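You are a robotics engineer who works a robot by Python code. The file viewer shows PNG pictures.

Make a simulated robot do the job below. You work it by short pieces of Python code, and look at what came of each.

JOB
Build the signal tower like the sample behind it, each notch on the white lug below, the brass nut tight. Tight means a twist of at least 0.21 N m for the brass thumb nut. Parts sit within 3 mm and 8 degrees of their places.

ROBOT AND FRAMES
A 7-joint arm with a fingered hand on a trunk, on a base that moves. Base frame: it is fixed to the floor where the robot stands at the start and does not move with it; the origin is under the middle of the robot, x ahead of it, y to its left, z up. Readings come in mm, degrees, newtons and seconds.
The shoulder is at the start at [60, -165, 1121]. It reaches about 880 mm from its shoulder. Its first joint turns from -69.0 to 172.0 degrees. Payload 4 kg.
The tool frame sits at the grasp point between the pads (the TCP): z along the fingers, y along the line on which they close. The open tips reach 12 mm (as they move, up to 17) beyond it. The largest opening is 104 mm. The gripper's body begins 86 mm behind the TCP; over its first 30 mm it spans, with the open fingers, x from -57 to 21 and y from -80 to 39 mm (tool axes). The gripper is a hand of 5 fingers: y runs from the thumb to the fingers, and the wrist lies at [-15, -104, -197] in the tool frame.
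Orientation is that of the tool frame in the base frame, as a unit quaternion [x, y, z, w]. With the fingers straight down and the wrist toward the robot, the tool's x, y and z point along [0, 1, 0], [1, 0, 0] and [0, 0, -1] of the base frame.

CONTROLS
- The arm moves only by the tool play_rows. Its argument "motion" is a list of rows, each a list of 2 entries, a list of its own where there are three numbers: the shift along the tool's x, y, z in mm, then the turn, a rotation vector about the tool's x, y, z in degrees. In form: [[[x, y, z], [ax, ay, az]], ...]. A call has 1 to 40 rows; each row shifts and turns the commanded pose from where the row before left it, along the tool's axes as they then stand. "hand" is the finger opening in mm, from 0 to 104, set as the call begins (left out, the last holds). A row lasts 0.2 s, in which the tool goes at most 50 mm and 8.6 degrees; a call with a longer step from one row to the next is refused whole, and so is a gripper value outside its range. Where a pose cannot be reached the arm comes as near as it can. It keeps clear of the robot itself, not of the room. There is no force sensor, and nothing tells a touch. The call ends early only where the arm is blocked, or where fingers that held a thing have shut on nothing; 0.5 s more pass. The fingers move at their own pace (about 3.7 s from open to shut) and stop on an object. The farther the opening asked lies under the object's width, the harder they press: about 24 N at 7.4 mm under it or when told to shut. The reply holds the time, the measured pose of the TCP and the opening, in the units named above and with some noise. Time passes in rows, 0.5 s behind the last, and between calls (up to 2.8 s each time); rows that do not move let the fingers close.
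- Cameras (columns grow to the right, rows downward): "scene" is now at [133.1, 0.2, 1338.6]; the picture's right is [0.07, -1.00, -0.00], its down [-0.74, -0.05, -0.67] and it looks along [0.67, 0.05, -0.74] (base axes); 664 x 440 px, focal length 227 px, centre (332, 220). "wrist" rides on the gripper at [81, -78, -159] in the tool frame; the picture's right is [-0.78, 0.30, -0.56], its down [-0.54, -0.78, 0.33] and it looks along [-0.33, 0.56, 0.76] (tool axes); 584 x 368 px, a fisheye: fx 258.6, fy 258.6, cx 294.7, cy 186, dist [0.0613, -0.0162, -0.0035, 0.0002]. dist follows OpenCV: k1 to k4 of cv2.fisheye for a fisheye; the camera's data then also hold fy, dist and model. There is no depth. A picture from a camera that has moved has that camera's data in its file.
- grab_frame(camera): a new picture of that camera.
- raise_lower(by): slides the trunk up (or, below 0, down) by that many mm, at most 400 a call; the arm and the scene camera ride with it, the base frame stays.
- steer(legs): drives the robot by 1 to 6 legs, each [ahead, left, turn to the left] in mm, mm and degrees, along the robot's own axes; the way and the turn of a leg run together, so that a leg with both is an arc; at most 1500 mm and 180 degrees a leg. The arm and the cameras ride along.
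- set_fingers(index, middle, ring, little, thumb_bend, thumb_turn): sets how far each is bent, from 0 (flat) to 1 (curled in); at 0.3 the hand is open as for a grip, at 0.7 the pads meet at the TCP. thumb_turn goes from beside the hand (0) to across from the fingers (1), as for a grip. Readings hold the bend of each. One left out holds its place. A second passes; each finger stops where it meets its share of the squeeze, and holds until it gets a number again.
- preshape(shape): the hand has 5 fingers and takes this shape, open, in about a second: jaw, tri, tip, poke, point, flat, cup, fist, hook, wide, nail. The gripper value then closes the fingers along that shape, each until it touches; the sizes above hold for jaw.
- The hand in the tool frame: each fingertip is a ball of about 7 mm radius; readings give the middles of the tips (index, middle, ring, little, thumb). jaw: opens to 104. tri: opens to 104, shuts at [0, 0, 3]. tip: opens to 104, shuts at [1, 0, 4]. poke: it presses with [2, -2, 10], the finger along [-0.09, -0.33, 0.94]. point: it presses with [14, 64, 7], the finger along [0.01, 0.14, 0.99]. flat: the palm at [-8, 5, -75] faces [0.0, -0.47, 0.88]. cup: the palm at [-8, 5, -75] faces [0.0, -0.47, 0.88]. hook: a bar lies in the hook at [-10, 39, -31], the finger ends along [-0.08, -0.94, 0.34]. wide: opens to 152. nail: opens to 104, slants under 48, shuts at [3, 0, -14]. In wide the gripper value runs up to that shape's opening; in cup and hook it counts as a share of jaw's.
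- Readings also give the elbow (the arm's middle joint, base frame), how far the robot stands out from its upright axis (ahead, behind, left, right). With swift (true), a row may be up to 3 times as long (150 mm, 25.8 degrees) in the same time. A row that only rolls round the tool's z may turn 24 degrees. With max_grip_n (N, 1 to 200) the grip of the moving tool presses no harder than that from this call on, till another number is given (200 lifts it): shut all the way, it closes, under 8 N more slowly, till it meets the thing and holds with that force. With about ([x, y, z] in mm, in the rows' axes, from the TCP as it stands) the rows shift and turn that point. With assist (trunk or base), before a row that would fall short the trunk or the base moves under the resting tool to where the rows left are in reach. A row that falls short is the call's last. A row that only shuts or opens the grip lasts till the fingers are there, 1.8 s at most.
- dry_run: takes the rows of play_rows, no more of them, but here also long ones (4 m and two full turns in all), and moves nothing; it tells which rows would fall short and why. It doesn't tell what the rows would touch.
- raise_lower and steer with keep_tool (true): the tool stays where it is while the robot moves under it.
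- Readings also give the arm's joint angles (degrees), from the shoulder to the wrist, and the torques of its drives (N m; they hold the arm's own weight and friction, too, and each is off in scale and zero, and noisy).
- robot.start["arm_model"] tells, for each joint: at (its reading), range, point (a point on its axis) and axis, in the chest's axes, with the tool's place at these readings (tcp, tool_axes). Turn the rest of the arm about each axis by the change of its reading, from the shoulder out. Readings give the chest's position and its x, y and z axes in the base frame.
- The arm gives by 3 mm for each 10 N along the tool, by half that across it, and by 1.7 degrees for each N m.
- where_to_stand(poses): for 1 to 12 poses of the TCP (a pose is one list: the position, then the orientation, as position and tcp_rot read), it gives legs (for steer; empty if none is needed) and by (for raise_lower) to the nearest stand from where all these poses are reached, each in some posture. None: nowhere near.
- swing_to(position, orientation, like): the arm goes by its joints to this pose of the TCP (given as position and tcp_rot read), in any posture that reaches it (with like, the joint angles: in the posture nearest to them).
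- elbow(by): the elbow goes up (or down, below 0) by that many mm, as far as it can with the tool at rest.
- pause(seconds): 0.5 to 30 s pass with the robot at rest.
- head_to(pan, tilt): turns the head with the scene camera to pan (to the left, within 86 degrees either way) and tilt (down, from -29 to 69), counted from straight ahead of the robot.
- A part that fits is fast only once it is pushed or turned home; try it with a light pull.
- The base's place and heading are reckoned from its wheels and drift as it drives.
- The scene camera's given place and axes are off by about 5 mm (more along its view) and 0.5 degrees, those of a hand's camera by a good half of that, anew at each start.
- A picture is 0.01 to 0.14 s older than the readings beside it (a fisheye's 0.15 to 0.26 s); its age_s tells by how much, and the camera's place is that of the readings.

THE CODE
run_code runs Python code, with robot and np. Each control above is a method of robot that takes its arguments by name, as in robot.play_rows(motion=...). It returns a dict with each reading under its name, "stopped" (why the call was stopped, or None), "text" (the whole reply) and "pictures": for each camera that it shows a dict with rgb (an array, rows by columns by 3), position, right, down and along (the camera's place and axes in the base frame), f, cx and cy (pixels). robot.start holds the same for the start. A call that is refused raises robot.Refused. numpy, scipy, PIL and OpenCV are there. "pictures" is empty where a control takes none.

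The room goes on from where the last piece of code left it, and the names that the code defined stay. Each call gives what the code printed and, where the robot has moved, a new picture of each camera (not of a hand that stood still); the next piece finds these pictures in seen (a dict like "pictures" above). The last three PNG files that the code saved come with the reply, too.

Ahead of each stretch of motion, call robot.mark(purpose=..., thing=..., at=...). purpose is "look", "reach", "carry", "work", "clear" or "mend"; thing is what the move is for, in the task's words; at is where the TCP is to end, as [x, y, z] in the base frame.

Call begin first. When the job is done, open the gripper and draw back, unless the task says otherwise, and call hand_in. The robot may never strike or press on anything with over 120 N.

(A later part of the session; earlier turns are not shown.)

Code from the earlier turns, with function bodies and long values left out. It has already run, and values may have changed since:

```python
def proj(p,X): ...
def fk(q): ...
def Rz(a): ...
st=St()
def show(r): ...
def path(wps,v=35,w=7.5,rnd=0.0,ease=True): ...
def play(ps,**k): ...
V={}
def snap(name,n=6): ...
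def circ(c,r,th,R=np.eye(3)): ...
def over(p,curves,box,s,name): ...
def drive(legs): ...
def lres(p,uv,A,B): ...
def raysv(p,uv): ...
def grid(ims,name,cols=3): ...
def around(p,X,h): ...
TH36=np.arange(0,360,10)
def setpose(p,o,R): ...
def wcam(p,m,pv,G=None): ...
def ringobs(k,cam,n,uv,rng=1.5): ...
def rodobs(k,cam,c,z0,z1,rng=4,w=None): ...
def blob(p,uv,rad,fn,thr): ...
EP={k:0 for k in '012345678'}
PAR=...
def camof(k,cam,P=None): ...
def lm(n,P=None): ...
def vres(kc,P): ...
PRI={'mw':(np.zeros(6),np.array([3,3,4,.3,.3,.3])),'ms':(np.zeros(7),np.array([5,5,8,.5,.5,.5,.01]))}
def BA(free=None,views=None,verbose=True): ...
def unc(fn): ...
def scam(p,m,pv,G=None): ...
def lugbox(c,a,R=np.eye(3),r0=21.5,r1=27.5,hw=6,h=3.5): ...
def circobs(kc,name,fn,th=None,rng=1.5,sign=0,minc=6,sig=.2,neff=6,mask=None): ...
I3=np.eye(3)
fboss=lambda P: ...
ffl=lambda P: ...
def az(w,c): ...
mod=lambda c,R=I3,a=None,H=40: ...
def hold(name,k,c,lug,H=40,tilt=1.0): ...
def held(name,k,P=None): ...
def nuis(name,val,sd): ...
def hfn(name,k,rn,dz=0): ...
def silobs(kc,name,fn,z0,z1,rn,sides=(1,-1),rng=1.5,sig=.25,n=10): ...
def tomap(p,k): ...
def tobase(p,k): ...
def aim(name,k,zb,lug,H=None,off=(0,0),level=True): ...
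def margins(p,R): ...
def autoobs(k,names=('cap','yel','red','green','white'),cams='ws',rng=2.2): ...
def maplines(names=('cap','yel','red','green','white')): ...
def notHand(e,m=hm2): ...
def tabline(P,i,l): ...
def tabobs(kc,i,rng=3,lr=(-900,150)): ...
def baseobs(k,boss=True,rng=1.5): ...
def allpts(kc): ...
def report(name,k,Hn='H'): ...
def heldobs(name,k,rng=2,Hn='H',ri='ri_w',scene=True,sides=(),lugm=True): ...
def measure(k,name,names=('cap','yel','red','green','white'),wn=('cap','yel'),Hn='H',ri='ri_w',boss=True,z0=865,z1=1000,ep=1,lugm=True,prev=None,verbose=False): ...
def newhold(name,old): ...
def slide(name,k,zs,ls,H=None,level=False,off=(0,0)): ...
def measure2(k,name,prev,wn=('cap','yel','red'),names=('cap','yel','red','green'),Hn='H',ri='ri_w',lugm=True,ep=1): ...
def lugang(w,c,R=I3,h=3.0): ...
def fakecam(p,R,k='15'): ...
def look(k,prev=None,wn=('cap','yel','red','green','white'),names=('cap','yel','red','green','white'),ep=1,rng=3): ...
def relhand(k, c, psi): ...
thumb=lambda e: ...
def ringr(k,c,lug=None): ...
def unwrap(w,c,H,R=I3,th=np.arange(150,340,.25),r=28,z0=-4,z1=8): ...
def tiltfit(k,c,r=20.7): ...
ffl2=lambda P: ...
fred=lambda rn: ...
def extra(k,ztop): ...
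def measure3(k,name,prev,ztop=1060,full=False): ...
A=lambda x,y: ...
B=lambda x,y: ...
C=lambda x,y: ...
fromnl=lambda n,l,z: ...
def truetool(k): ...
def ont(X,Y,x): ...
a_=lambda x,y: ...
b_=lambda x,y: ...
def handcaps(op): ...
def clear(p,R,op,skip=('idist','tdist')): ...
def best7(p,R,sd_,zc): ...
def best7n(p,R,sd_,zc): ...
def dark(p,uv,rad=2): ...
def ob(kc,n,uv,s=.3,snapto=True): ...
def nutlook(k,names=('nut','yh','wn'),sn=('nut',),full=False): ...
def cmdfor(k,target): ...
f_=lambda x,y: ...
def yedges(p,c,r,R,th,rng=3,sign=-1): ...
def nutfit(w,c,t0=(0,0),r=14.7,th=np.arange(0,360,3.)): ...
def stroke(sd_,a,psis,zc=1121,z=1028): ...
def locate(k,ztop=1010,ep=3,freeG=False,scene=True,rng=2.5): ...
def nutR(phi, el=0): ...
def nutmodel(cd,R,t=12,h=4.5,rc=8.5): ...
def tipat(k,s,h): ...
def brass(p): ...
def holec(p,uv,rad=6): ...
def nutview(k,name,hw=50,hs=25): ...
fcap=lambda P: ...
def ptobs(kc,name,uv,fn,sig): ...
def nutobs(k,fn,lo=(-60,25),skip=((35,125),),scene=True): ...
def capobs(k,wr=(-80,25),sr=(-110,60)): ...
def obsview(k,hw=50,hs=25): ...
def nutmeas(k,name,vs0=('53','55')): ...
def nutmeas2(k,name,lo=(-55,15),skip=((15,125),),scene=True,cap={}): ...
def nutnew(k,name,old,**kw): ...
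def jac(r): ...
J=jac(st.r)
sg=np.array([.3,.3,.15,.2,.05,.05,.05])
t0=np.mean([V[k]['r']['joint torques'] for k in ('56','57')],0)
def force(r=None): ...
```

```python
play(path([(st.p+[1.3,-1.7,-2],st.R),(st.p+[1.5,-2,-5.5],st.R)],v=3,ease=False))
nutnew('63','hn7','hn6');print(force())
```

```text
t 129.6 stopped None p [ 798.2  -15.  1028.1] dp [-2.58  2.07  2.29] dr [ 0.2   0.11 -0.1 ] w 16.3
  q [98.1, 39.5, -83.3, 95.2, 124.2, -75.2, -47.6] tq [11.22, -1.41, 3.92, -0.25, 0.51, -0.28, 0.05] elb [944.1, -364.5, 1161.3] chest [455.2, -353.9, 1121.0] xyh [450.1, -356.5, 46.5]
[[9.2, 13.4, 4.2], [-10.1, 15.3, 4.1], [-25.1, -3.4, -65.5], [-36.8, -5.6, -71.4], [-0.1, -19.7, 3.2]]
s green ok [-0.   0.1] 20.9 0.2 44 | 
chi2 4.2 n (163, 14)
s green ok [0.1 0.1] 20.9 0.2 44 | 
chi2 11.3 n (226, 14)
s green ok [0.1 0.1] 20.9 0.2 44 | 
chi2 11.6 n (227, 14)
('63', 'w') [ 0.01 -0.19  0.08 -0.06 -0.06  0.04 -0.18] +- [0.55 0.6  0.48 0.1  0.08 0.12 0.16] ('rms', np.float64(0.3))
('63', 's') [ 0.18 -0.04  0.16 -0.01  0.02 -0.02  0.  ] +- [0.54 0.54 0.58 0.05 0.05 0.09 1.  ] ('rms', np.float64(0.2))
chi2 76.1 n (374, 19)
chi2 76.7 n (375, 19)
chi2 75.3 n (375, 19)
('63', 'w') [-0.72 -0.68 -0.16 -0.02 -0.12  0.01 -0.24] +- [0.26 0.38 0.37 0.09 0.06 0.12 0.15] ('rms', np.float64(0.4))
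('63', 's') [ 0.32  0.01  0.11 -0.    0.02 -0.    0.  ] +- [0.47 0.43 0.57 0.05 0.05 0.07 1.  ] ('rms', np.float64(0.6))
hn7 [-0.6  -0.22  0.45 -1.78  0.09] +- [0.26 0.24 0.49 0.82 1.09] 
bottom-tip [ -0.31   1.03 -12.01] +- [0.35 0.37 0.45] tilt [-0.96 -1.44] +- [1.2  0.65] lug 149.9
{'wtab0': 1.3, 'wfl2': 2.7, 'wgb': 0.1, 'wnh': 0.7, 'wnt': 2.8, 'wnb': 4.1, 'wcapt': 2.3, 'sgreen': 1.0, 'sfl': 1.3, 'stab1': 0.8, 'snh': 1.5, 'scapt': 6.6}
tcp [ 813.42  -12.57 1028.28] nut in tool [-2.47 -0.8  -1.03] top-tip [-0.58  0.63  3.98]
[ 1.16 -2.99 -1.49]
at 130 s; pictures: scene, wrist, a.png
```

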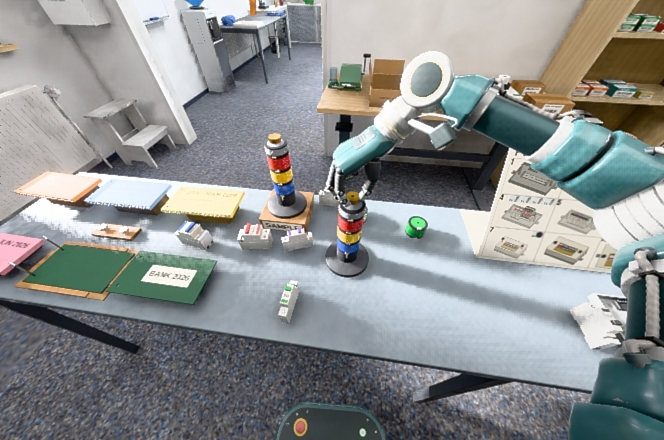

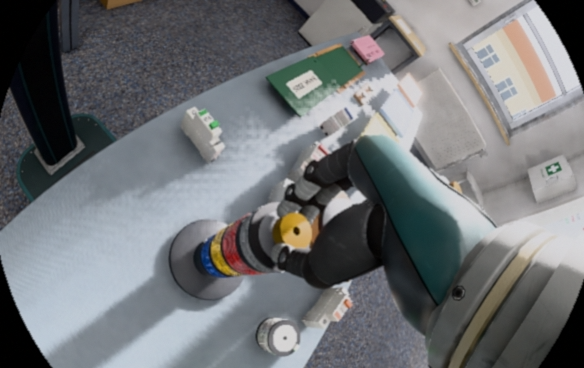

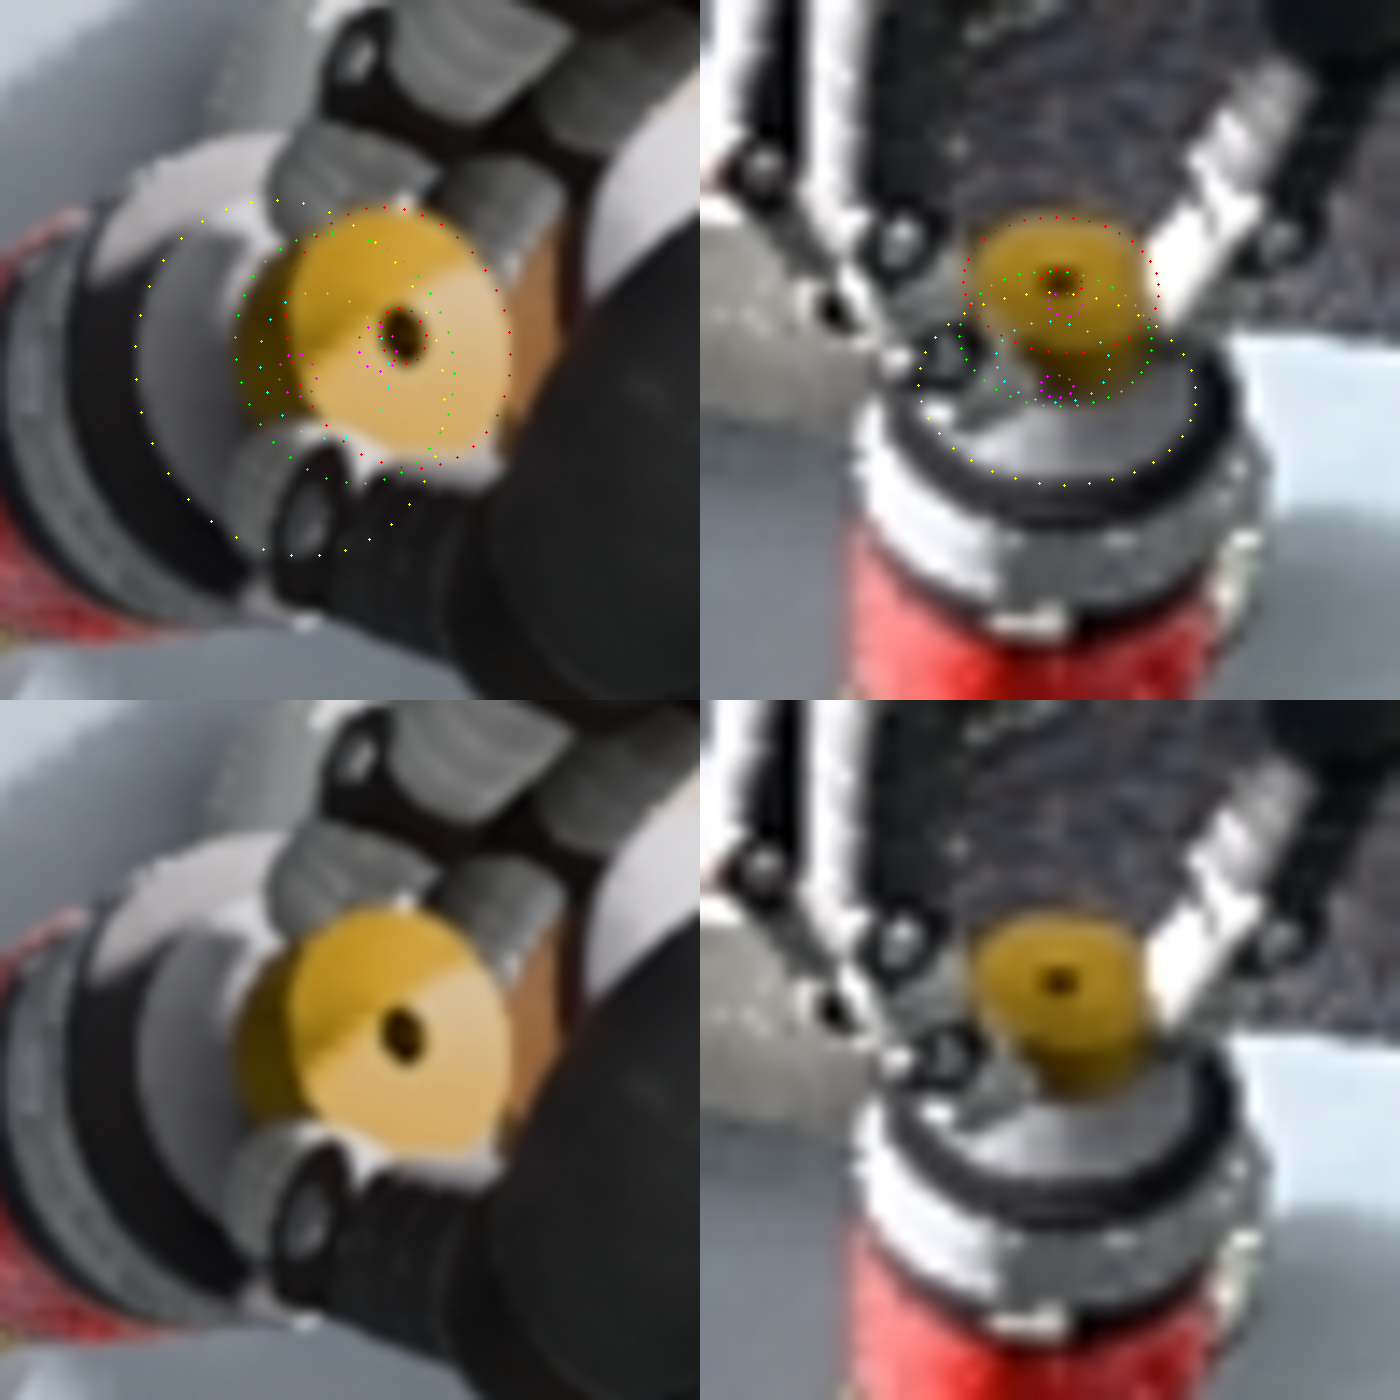

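```python
play(path([(st.p+[-.4,1.1,-2.8],st.R)],v=1.5,ease=False))
nutnew('64','hn8','hn7');print(force())
```

```text
t 130.5 stopped None p [ 797.7  -16.2 1026.3] dp [-2.68 -0.23  3.29] dr [ 0.3   0.17 -0.16] w 16.3
  q [98.5, 39.5, -84.1, 95.3, 124.4, -74.7, -47.8] tq [9.55, -1.9, 2.07, 0.95, 0.41, -0.54, 0.01] elb [940.7, -365.9, 1160.6] chest [455.2, -354.6, 1121.1] xyh [450.2, -356.5, 46.4]
[[9.4, 12.0, 4.1], [-8.6, 15.6, 2.5], [-25.1, -3.4, -65.5], [-36.8, -5.6, -71.4], [-0.1, -19.7, 3.2]]
s green ok [-0.  0.] 20.8 0.2 44 | 
chi2 5.5 n (162, 14)
s green ok [0.1 0. ] 20.8 0.2 44 | 
chi2 10.6 n (226, 14)
s green ok [0.1 0. ] 20.8 0.2 44 | 
chi2 10.6 n (226, 14)
('64', 'w') [ 0.1  -0.01  0.57 -0.02  0.05  0.06 -0.12] +- [0.55 0.59 0.48 0.1  0.08 0.12 0.16] ('rms', np.float64(0.2))
('64', 's') [ 0.18 -0.05  0.16 -0.01  0.02 -0.01  0.  ] +- [0.54 0.54 0.58 0.05 0.05 0.09 1.  ] ('rms', np.float64(0.2))
chi2 65.7 n (371, 19)
chi2 66.0 n (371, 19)
chi2 64.8 n (371, 19)
('64', 'w') [-0.24 -0.68  0.33  0.03  0.03  0.02 -0.16] +- [0.27 0.38 0.37 0.09 0.06 0.12 0.15] ('rms', np.float64(0.4))
('64', 's') [ 0.08 -0.12  0.05 -0.01  0.02 -0.    0.  ] +- [0.46 0.44 0.57 0.05 0.05 0.07 1.  ] ('rms', np.float64(0.6))
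hn8 [-0.69 -0.36  0.88 -1.74 -0.72] +- [0.25 0.24 0.48 0.85 1.1 ] 
bottom-tip [ -0.56   1.17 -11.98] +- [0.36 0.35 0.44] tilt [-0.19 -1.96] +- [1.23 0.65] lug 149.8
{'wtab0': 1.4, 'wfl2': 2.3, 'wgb': 0.5, 'wnh': 0.3, 'wnt': 2.8, 'wnb': 2.5, 'wcapt': 2.5, 'sgreen': 0.4, 'sfl': 1.9, 'stab1': 0.9, 'snh': 0.9, 'scapt': 6.0}
tcp [ 813.23  -12.64 1027.87] nut in tool [-2.61 -0.9  -1.46] top-tip [-0.62  0.62  4.01]
[-0.42 -3.17 -6.28]
at 131 s; pictures: scene, wrist, a.png
```

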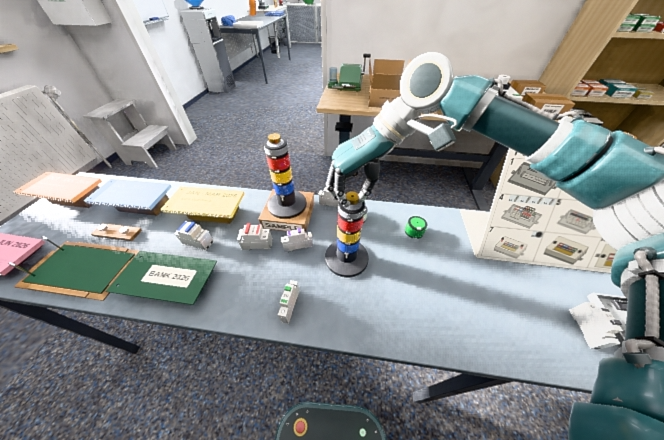

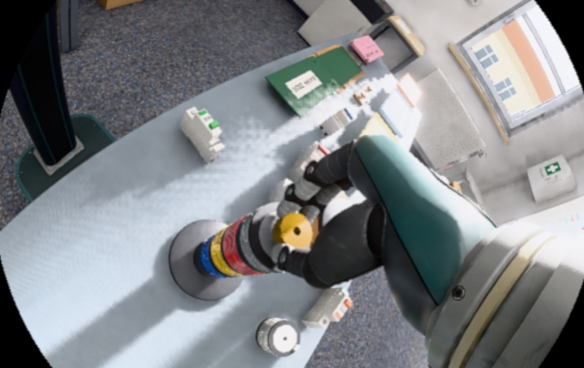

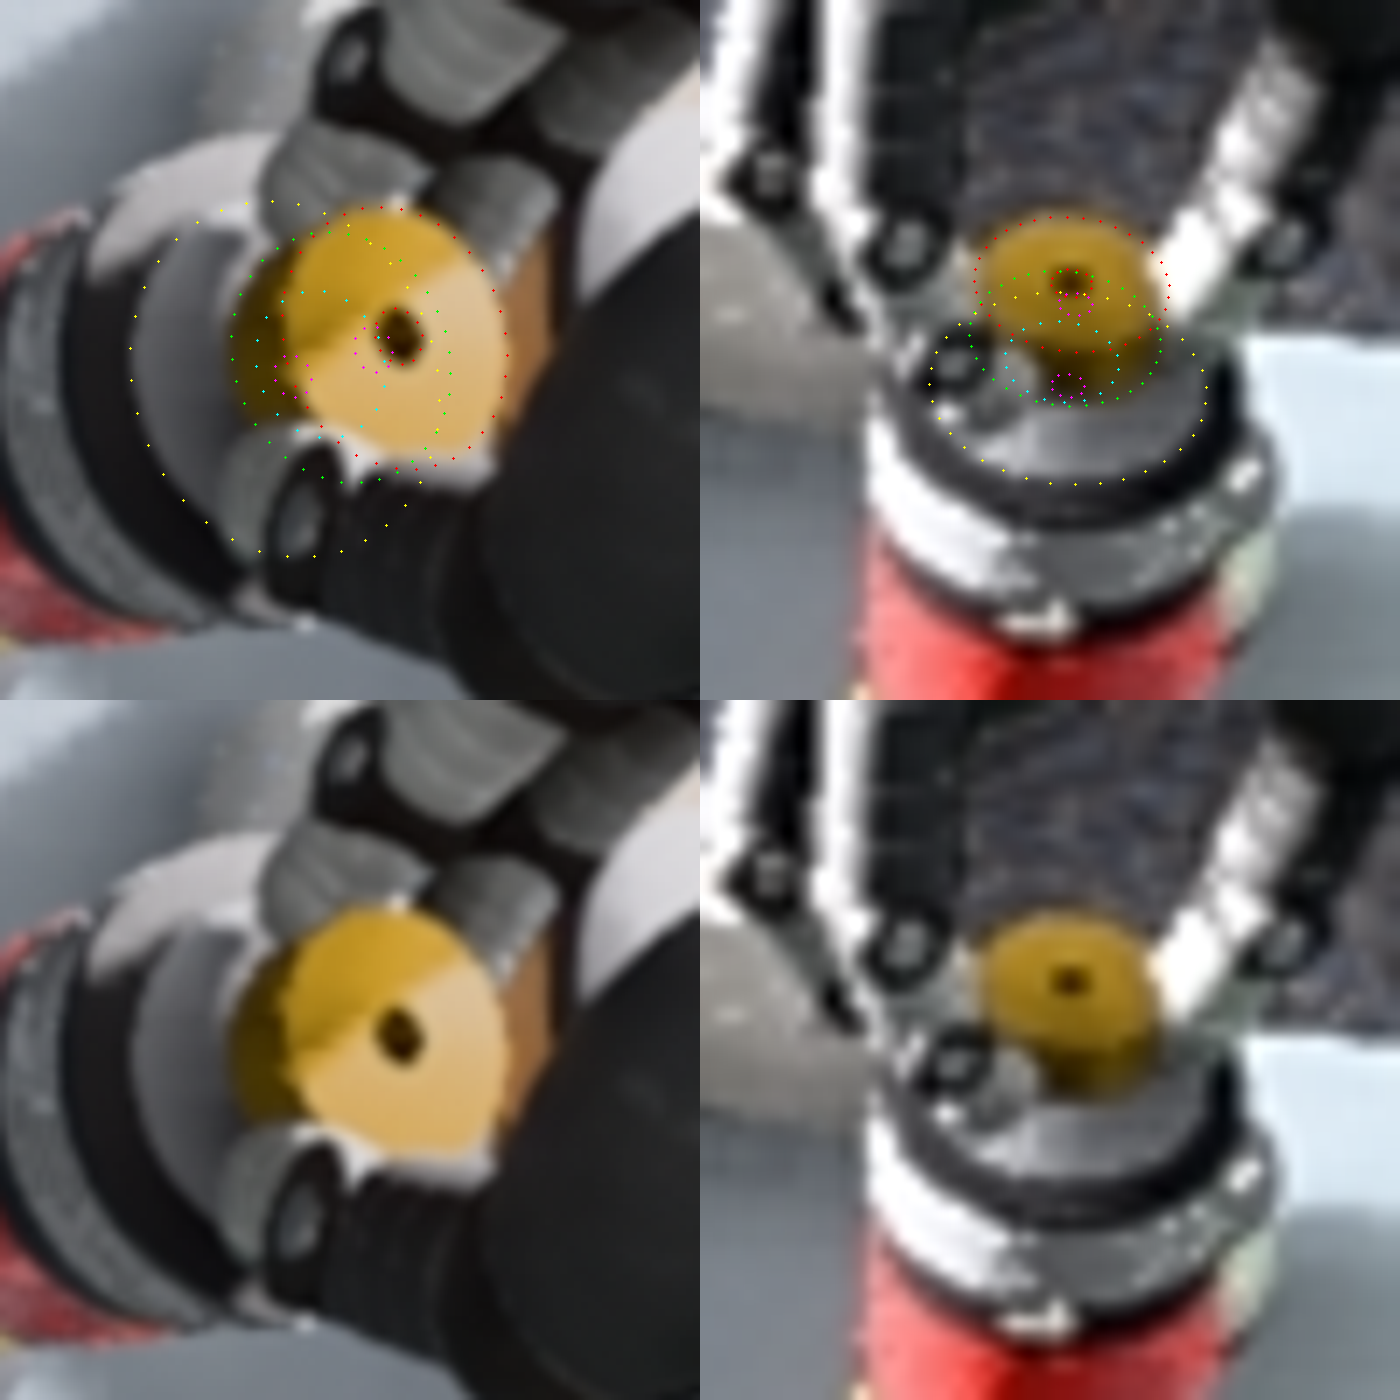

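```python
def twrows(deg,step,shift0=(0,0,0),shift1=(0,0,0),about=(0,0,0)):
    # clockwise from above for deg>0; base-frame trims ride on the slow first and last rows
    sgn=np.sign(deg);mid=abs(deg)-16;n=int(np.ceil(mid/step));an=sgn*np.r_[8,np.ones(n)*mid/n,8]
    p,R=st.p.copy(),st.R.copy();ab=np.array(about,float);rows=[]
    for i,a in enumerate(an):
        d=R.T@np.array(shift0 if i==0 else shift1 if i==len(an)-1 else (0,0,0),float)
        rows.append([[float(x) for x in d],[0.,0.,float(a)]]);q=p+R@ab+R@d;R=R@Rz(a);p=q-R@ab
    return rows,p,R
def twist(deg,step,shift0=(0,0,0),shift1=(0,0,0),about=None,pre=0,**k):
    rows,p,R=twrows(deg,step,shift0,shift1,(0,0,0) if about is None else about)
    if about is not None: k['about']=list(map(float,about))
    r=robot.play_rows(motion=[[[0,0,0],[0,0,0]]]*pre+rows,**k);st.p,st.R=p,R;show(r);print(r['fingertips'],r.get("joints allow a turn about the tool's z of"))
    if r['stopped']: print(r['text'])
    return r
rows,p,R=twrows(180,14,(0,.6,.7),about=(-2.4,-1.2,0));print(len(rows),p)
try: print(robot.dry_run(motion=rows,about=[-2.4,-1.2,0])['text'])
except Exception as e: print(e);print(robot.dry_run(motion=rows)['text'])
```

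```text
14 [ 804.86  -12.41 1023.71]
every row is in reach
fingertips at the last pose, as now bent (base frame): [[818.0, -10.0, 1020.0], [812.0, -27.0, 1021.0], [787.0, -32.0, 1089.0], [780.0, -41.0, 1095.0], [787.0, -2.0, 1021.0]]
at 131 s; pictures: scene, wrist
```

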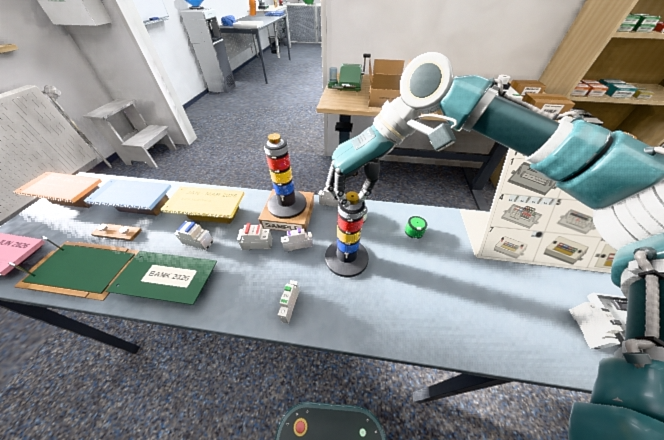

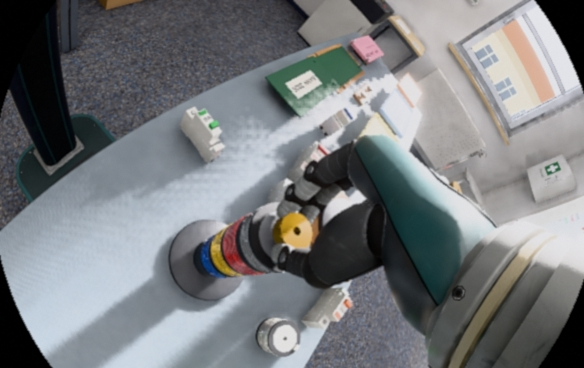

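```python
robot.mark(purpose='work',thing='brass nut',at=[801.,-15.,1023.])
r=twist(90,13,(0,.6,.7),about=(-1.5,0,0))
snap('65');EP['65']=3;w=camof('65','w');s=camof('65','s')
nutview('65','hn8');print(truetool('65'),held('hn8','65')[0]-PAR['rod'],st.p)
```

```text
t 132.6 stopped None p [ 800.1  -13.5 1027.1] dp [ 0.27 -0.18  3.39] dr [ 0.42  0.24 -0.13] w 16.3
  q [117.5, 39.2, -101.2, 121.2, 75.9, -71.1, 73.3] tq [9.49, -2.71, 2.45, -0.29, 0.11, -0.12, -0.02] elb [926.9, -383.7, 1243.1] chest [455.6, -354.6, 1121.8] xyh [450.1, -356.5, 46.5]
[[9.0, 13.5, 3.5], [-8.6, 15.6, 2.5], [-25.1, -3.4, -65.5], [-36.8, -5.6, -71.4], [-0.1, -19.7, 3.2]] [140.0, -220.0]
(array([ 814.63,   -9.76, 1027.54]), array([[-0.87,  0.5 , -0.  ],
       [ 0.5 ,  0.87,  0.01],
       [ 0.01,  0.  , -1.  ]])) [ 0.53 -0.4   3.64] [ 799.83  -13.32 1023.71]
at 133 s; pictures: scene, wrist, a.png
```

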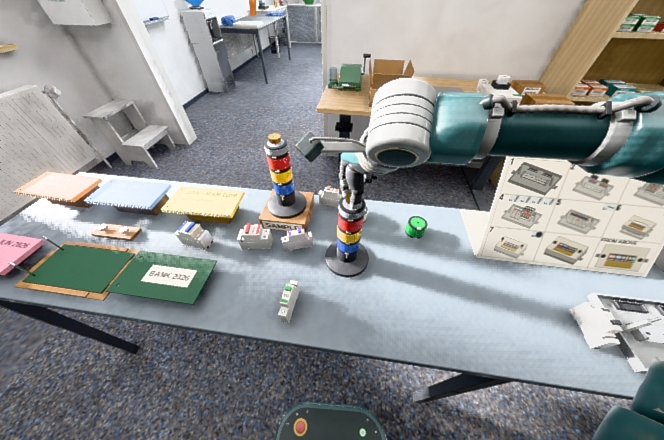

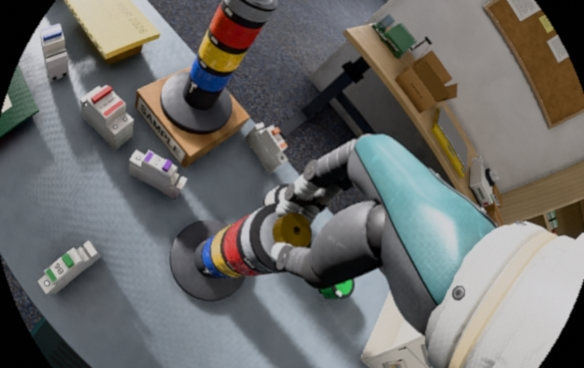

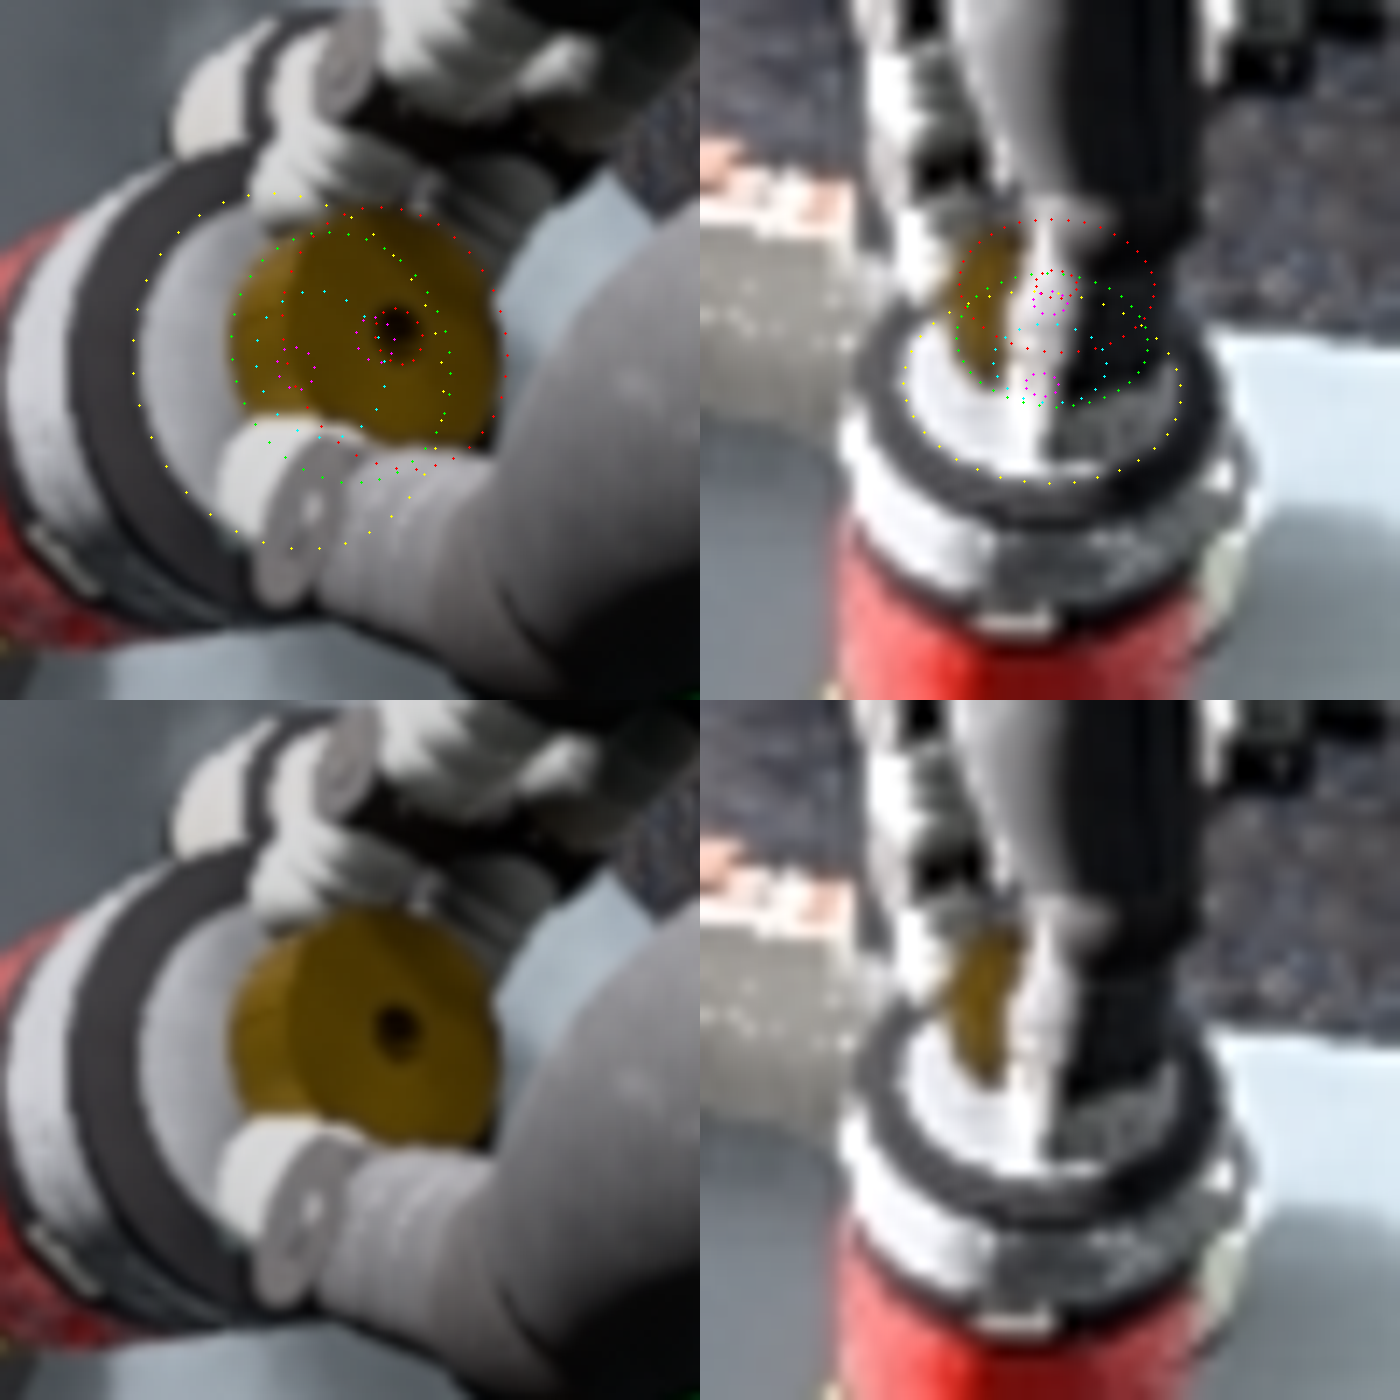

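```python
rows,p,R=twrows(105,15,(0,0,.3),about=(-2.2,-.7,0));t=robot.dry_run(motion=rows,about=[-2.2,-.7,0])['text'];print(t)
if 'every row' in t:
    r=twist(105,15,(0,0,.3),about=(-2.2,-.7,0))
    snap('66');EP['66']=3
    nutview('66','hn8');print(truetool('66'),held('hn8','66')[0]-PAR['rod'],st.p)
```

```text
every row is in reach
fingertips at the last pose, as now bent (base frame): [[818.0, -16.0, 1020.0], [806.0, -30.0, 1021.0], [781.0, -28.0, 1089.0], [772.0, -35.0, 1095.0], [789.0, 0.0, 1021.0]]
t 134.5 stopped None p [ 802.9  -14.4 1026. ] dp [-0.54 -0.44  1.99] dr [0.06 0.15 0.39] w 16.9
  q [125.9, 7.5, -117.8, 90.0, 114.4, -106.5, 158.7] tq [10.84, 0.64, 1.98, -2.73, -0.41, -0.22, 0.12] elb [825.7, -238.4, 1313.4] chest [453.9, -353.7, 1119.7] xyh [450.1, -356.5, 46.5]
[[7.6, 13.4, 4.1], [-10.4, 14.3, 3.3], [-25.1, -3.4, -65.5], [-36.8, -5.6, -71.4], [0.3, -18.4, 2.7]] [40.0, -320.0]
(array([ 819.2 ,  -10.08, 1026.7 ]), array([[ 0.7 ,  0.71, -0.  ],
       [ 0.71, -0.7 ,  0.  ],
       [ 0.  , -0.  , -1.  ]])) [0.81 0.13 2.83] [ 803.44  -13.96 1024.01]
at 135 s; pictures: scene, wrist, a.png
```

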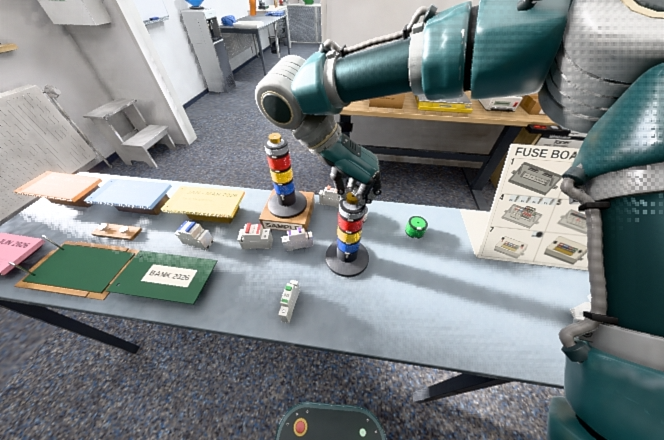

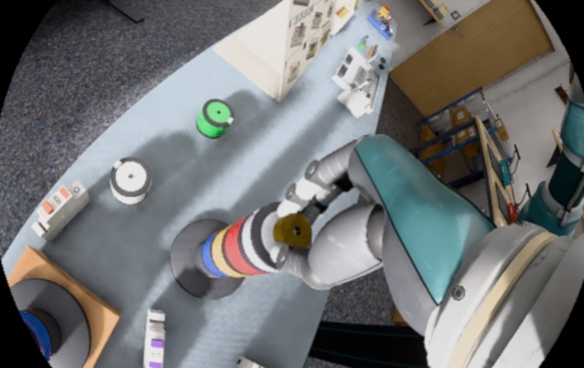

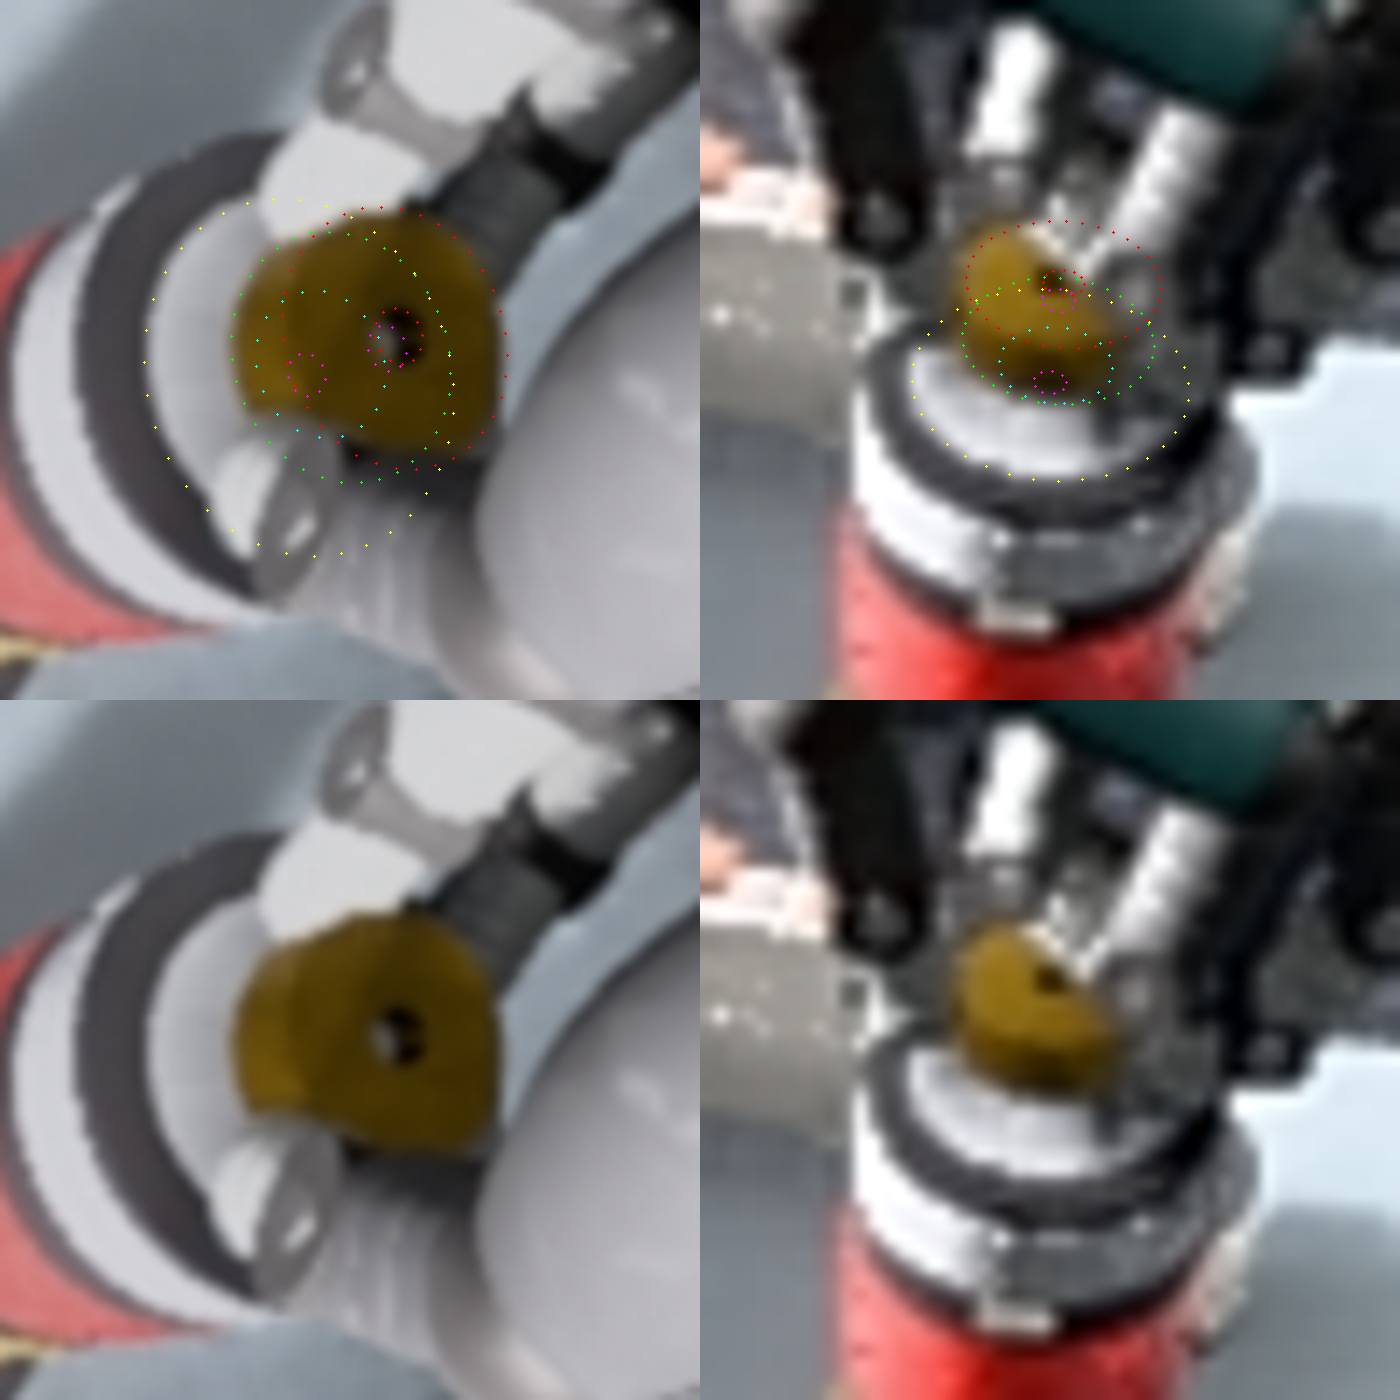

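```python
AB=(-2.2,-.7,0)
rows,p,R=twrows(-220,20.5,(0,0,3),(.8,1.4,0),about=AB);t=robot.dry_run(motion=rows,about=list(AB))['text'];print(t)
if 'every row' in t:
    r=twist(-220,20.5,(0,0,3),(.8,1.4,0),about=AB,pre=1,hand=34)
    snap('67');EP['67']=3;locate('67')
    w=camof('67','w');s=camof('67','s');c0=PAR['rod']+[-.5,.6,2.8]
    uw=holec(w,proj(w,c0));us=dark(s,proj(s,c0),1);print(uw,us,proj(w,c0),proj(s,c0))
    tp,tR=truetool('67');print(tp,tR.T@(c0-tp))
    hold('n67','67',c0,175,H=16);nutview('67','n67')
```

```text
every row is in reach
fingertips at the last pose, as now bent (base frame): [[786.0, -22.0, 1023.0], [786.0, -4.0, 1023.0], [806.0, 9.0, 1092.0], [809.0, 21.0, 1098.0], [819.0, -18.0, 1024.0]]
t 138.4 stopped None p [ 800.5  -15.8 1027.1] dp [-0.8  -0.05  0.09] dr [0.18 0.32 0.06] w 34.4
  q [96.7, 32.2, -82.3, 84.6, 130.3, -90.3, -71.4] tq [13.33, -1.82, 4.06, 0.08, 0.79, 0.2, 0.04] elb [933.8, -326.8, 1157.3] chest [454.6, -353.9, 1121.9] xyh [450.1, -356.5, 46.5]
[[8.3, 24.4, 4.0], [-9.6, 24.3, 3.9], [-24.7, -6.4, -54.6], [-36.9, -8.7, -62.1], [-0.2, -25.3, 3.0]] [260.0, -100.0]
s green ok [0.1 0.1] 21.0 0.14 43 | 
chi2 5.4 n (165, 14)
s green ok [0.1 0. ] 21.0 0.14 43 | 
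chi2 11.1 n (226, 14)
s green ok [0.1 0.1] 21.0 0.14 43 | 
chi2 12.5 n (226, 14)
('67', 'w') [-0.55  0.06 -0.36  0.06 -0.   -0.04 -0.01] +- [0.54 0.59 0.51 0.11 0.07 0.12 0.15] ('rms', np.float64(0.3))
('67', 's') [ 0.12 -0.05  0.22 -0.01 -0.01 -0.03  0.  ] +- [0.54 0.54 0.58 0.05 0.05 0.09 1.  ] ('rms', np.float64(0.2))
[295.46 228.89] [352.3  196.04] [294.25 228.74] [352.29 196.36]
[ 815.34  -11.66 1027.7 ] [-0.81 -0.01 -0.44]
at 138 s; pictures: scene, wrist, a.png
```

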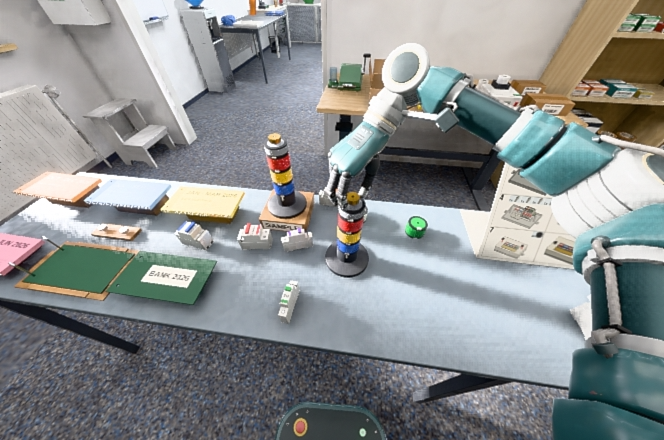

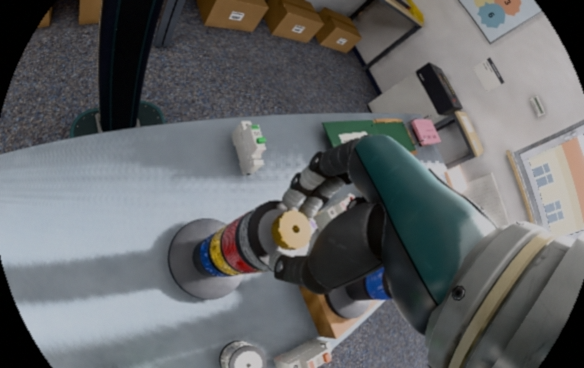

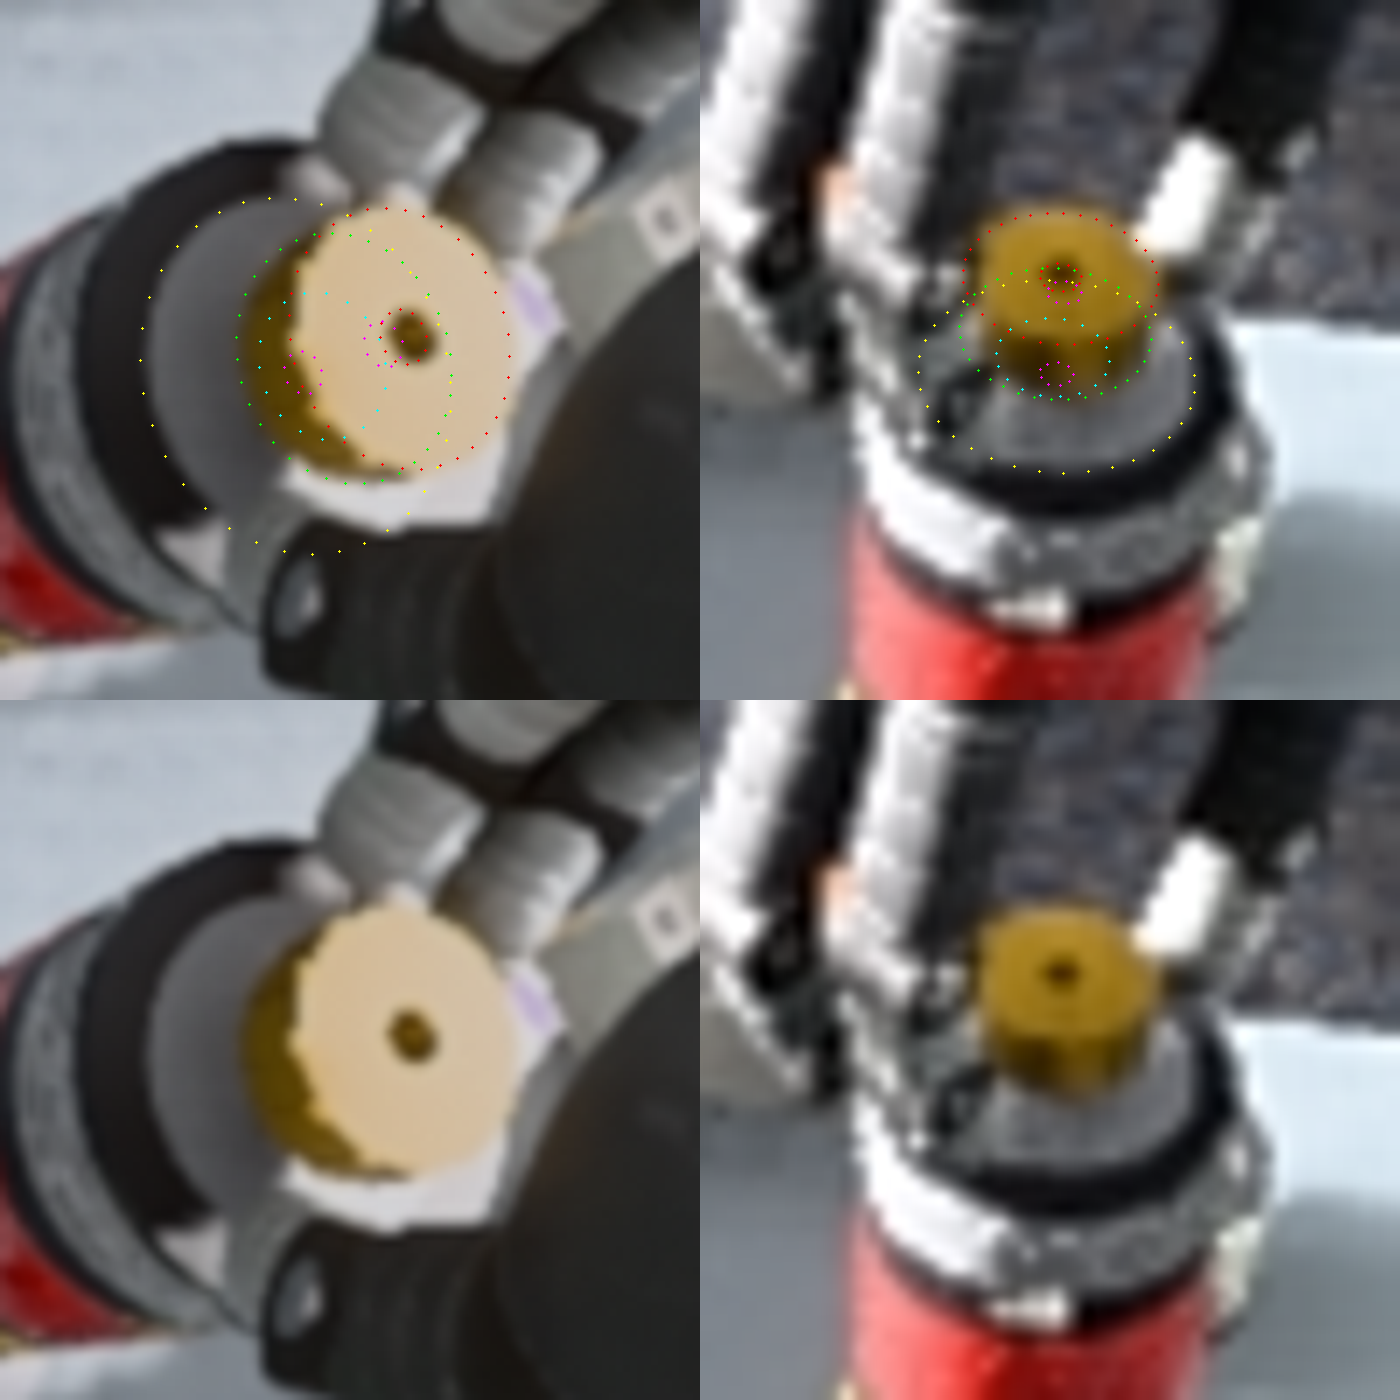

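```python
PRI['n67']=(np.zeros(5),np.array([2,2,2.,1,1]))
nutmeas2('67','n67',lo=(-60,60),skip=(),cap=dict(sr=(-20,80)))
tp,tR=truetool('67');print(tp,tR.T@(held('n67','67')[0]-tp),held('n67','67')[0]-PAR['rod'])
ims=[]
for k in ('63','64','65','66','67'):
    p=camof(k,'s');ims.append(over(p,[circ(np.r_[PAR['rod'][:2],1009.4],20.8,TH36,I3),PAR['rod']+[-.6,.6,4]],around(p,PAR['rod'],15),12,None))
for k in ('63','64','65','66','67'):
    ims.append(over(V[k]['w'],[],(285,220,305,240),18,None))
grid(ims,'a.png',5)
```

```text
chi2 59.2 n (397, 19)
chi2 63.0 n (401, 19)
chi2 62.6 n (401, 19)
('67', 'w') [-0.48 -0.33 -1.04  0.09  0.03 -0.06 -0.02] +- [0.27 0.34 0.36 0.1  0.05 0.12 0.15] ('rms', np.float64(0.4))
('67', 's') [ 0.21 -0.08  0.25 -0.   -0.01 -0.02  0.  ] +- [0.47 0.43 0.57 0.05 0.05 0.08 1.  ] ('rms', np.float64(0.3))
n67 [-0.3   0.02  1.65 -1.11 -1.44] +- [0.21 0.22 0.42 0.65 0.67] 
bottom-tip [ -0.62   0.67 -12.18] +- [0.26 0.28 0.37] tilt [ 1.36 -1.27] +- [0.69 0.64] lug 175.0
{'wtab0': 1.3, 'wfl2': 2.5, 'wgb': 0.2, 'wnh': 1.4, 'wnt': 6.1, 'wnb': 1.7, 'wcapt': 1.2, 'sgreen': 1.0, 'sfl': 1.5, 'stab1': 0.8, 'snh': 1.1, 'scapt': 1.6}
[ 815.3   -11.89 1027.06] [-0.79 -0.31 -2.08] [-0.24  0.31  3.81]
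at 138 s; pictures: a.png
```

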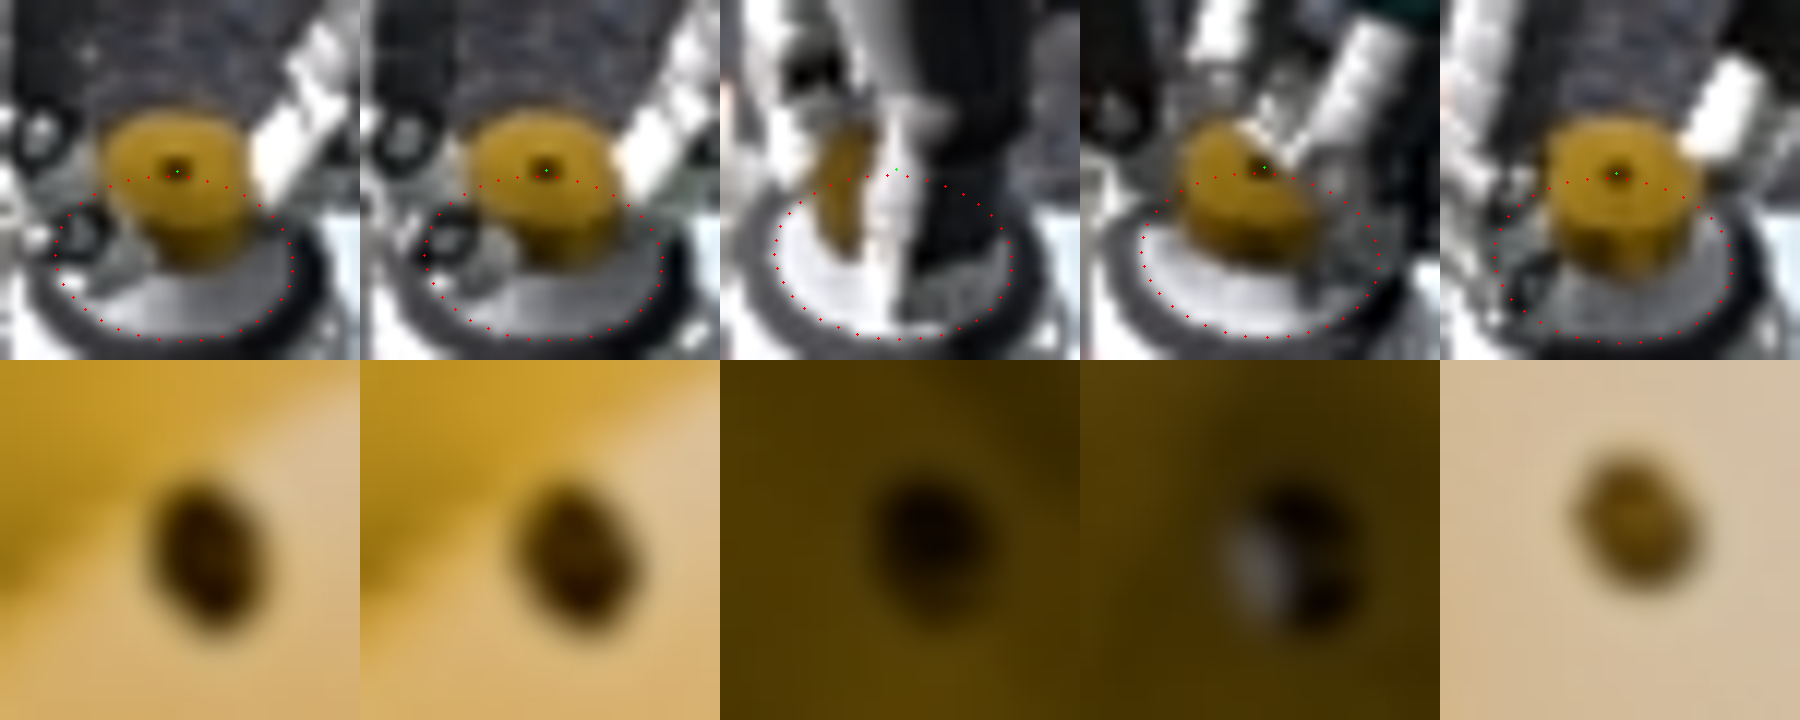

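```python
AB=(-.5,0,0)
rows,p,R=twrows(225,17.5,(0,0,-1.2),about=AB);t=robot.dry_run(motion=rows,about=list(AB))['text'];print(t)
if 'every row' in t:
    r=twist(225,17.5,(0,0,-1.2),about=AB,pre=1,hand=8,max_grip_n=16)
    snap('68');EP['68']=3
    nutview('68','n67');print(truetool('68'),held('n67','68')[0]-PAR['rod'],st.p)
```

```text
every row is in reach
fingertips at the last pose, as now bent (base frame): [[822.0, -28.0, 1022.0], [809.0, -39.0, 1022.0], [777.0, -25.0, 1081.0], [768.0, -31.0, 1088.0], [784.0, 6.0, 1023.0]]
t 142.2 stopped None p [ 799.8  -13.  1025.4] dp [-1.93  1.93 -0.41] dr [ 0.25 -0.03 -0.38] w 21.5
  q [126.5, 6.2, -119.4, 88.5, 118.2, -106.3, 162.8] tq [11.96, 0.58, 2.78, -1.89, 0.54, -1.3, -0.08] elb [817.9, -234.2, 1311.9] chest [455.0, -352.4, 1121.6] xyh [450.2, -356.5, 46.4]
[[9.4, 16.0, 2.6], [-9.2, 16.8, 2.8], [-25.2, -4.6, -65.3], [-37.0, -6.2, -70.5], [1.1, -17.3, 2.6]] [30.0, -330.0]
(array([ 815.66,  -10.38, 1025.9 ]), array([[ 0.77,  0.64, -0.  ],
       [ 0.64, -0.77,  0.  ],
       [ 0.  , -0.  , -1.  ]])) [-1.06  0.79  2.64] [ 801.73  -14.93 1025.81]
at 142 s; pictures: scene, wrist, a.png
```

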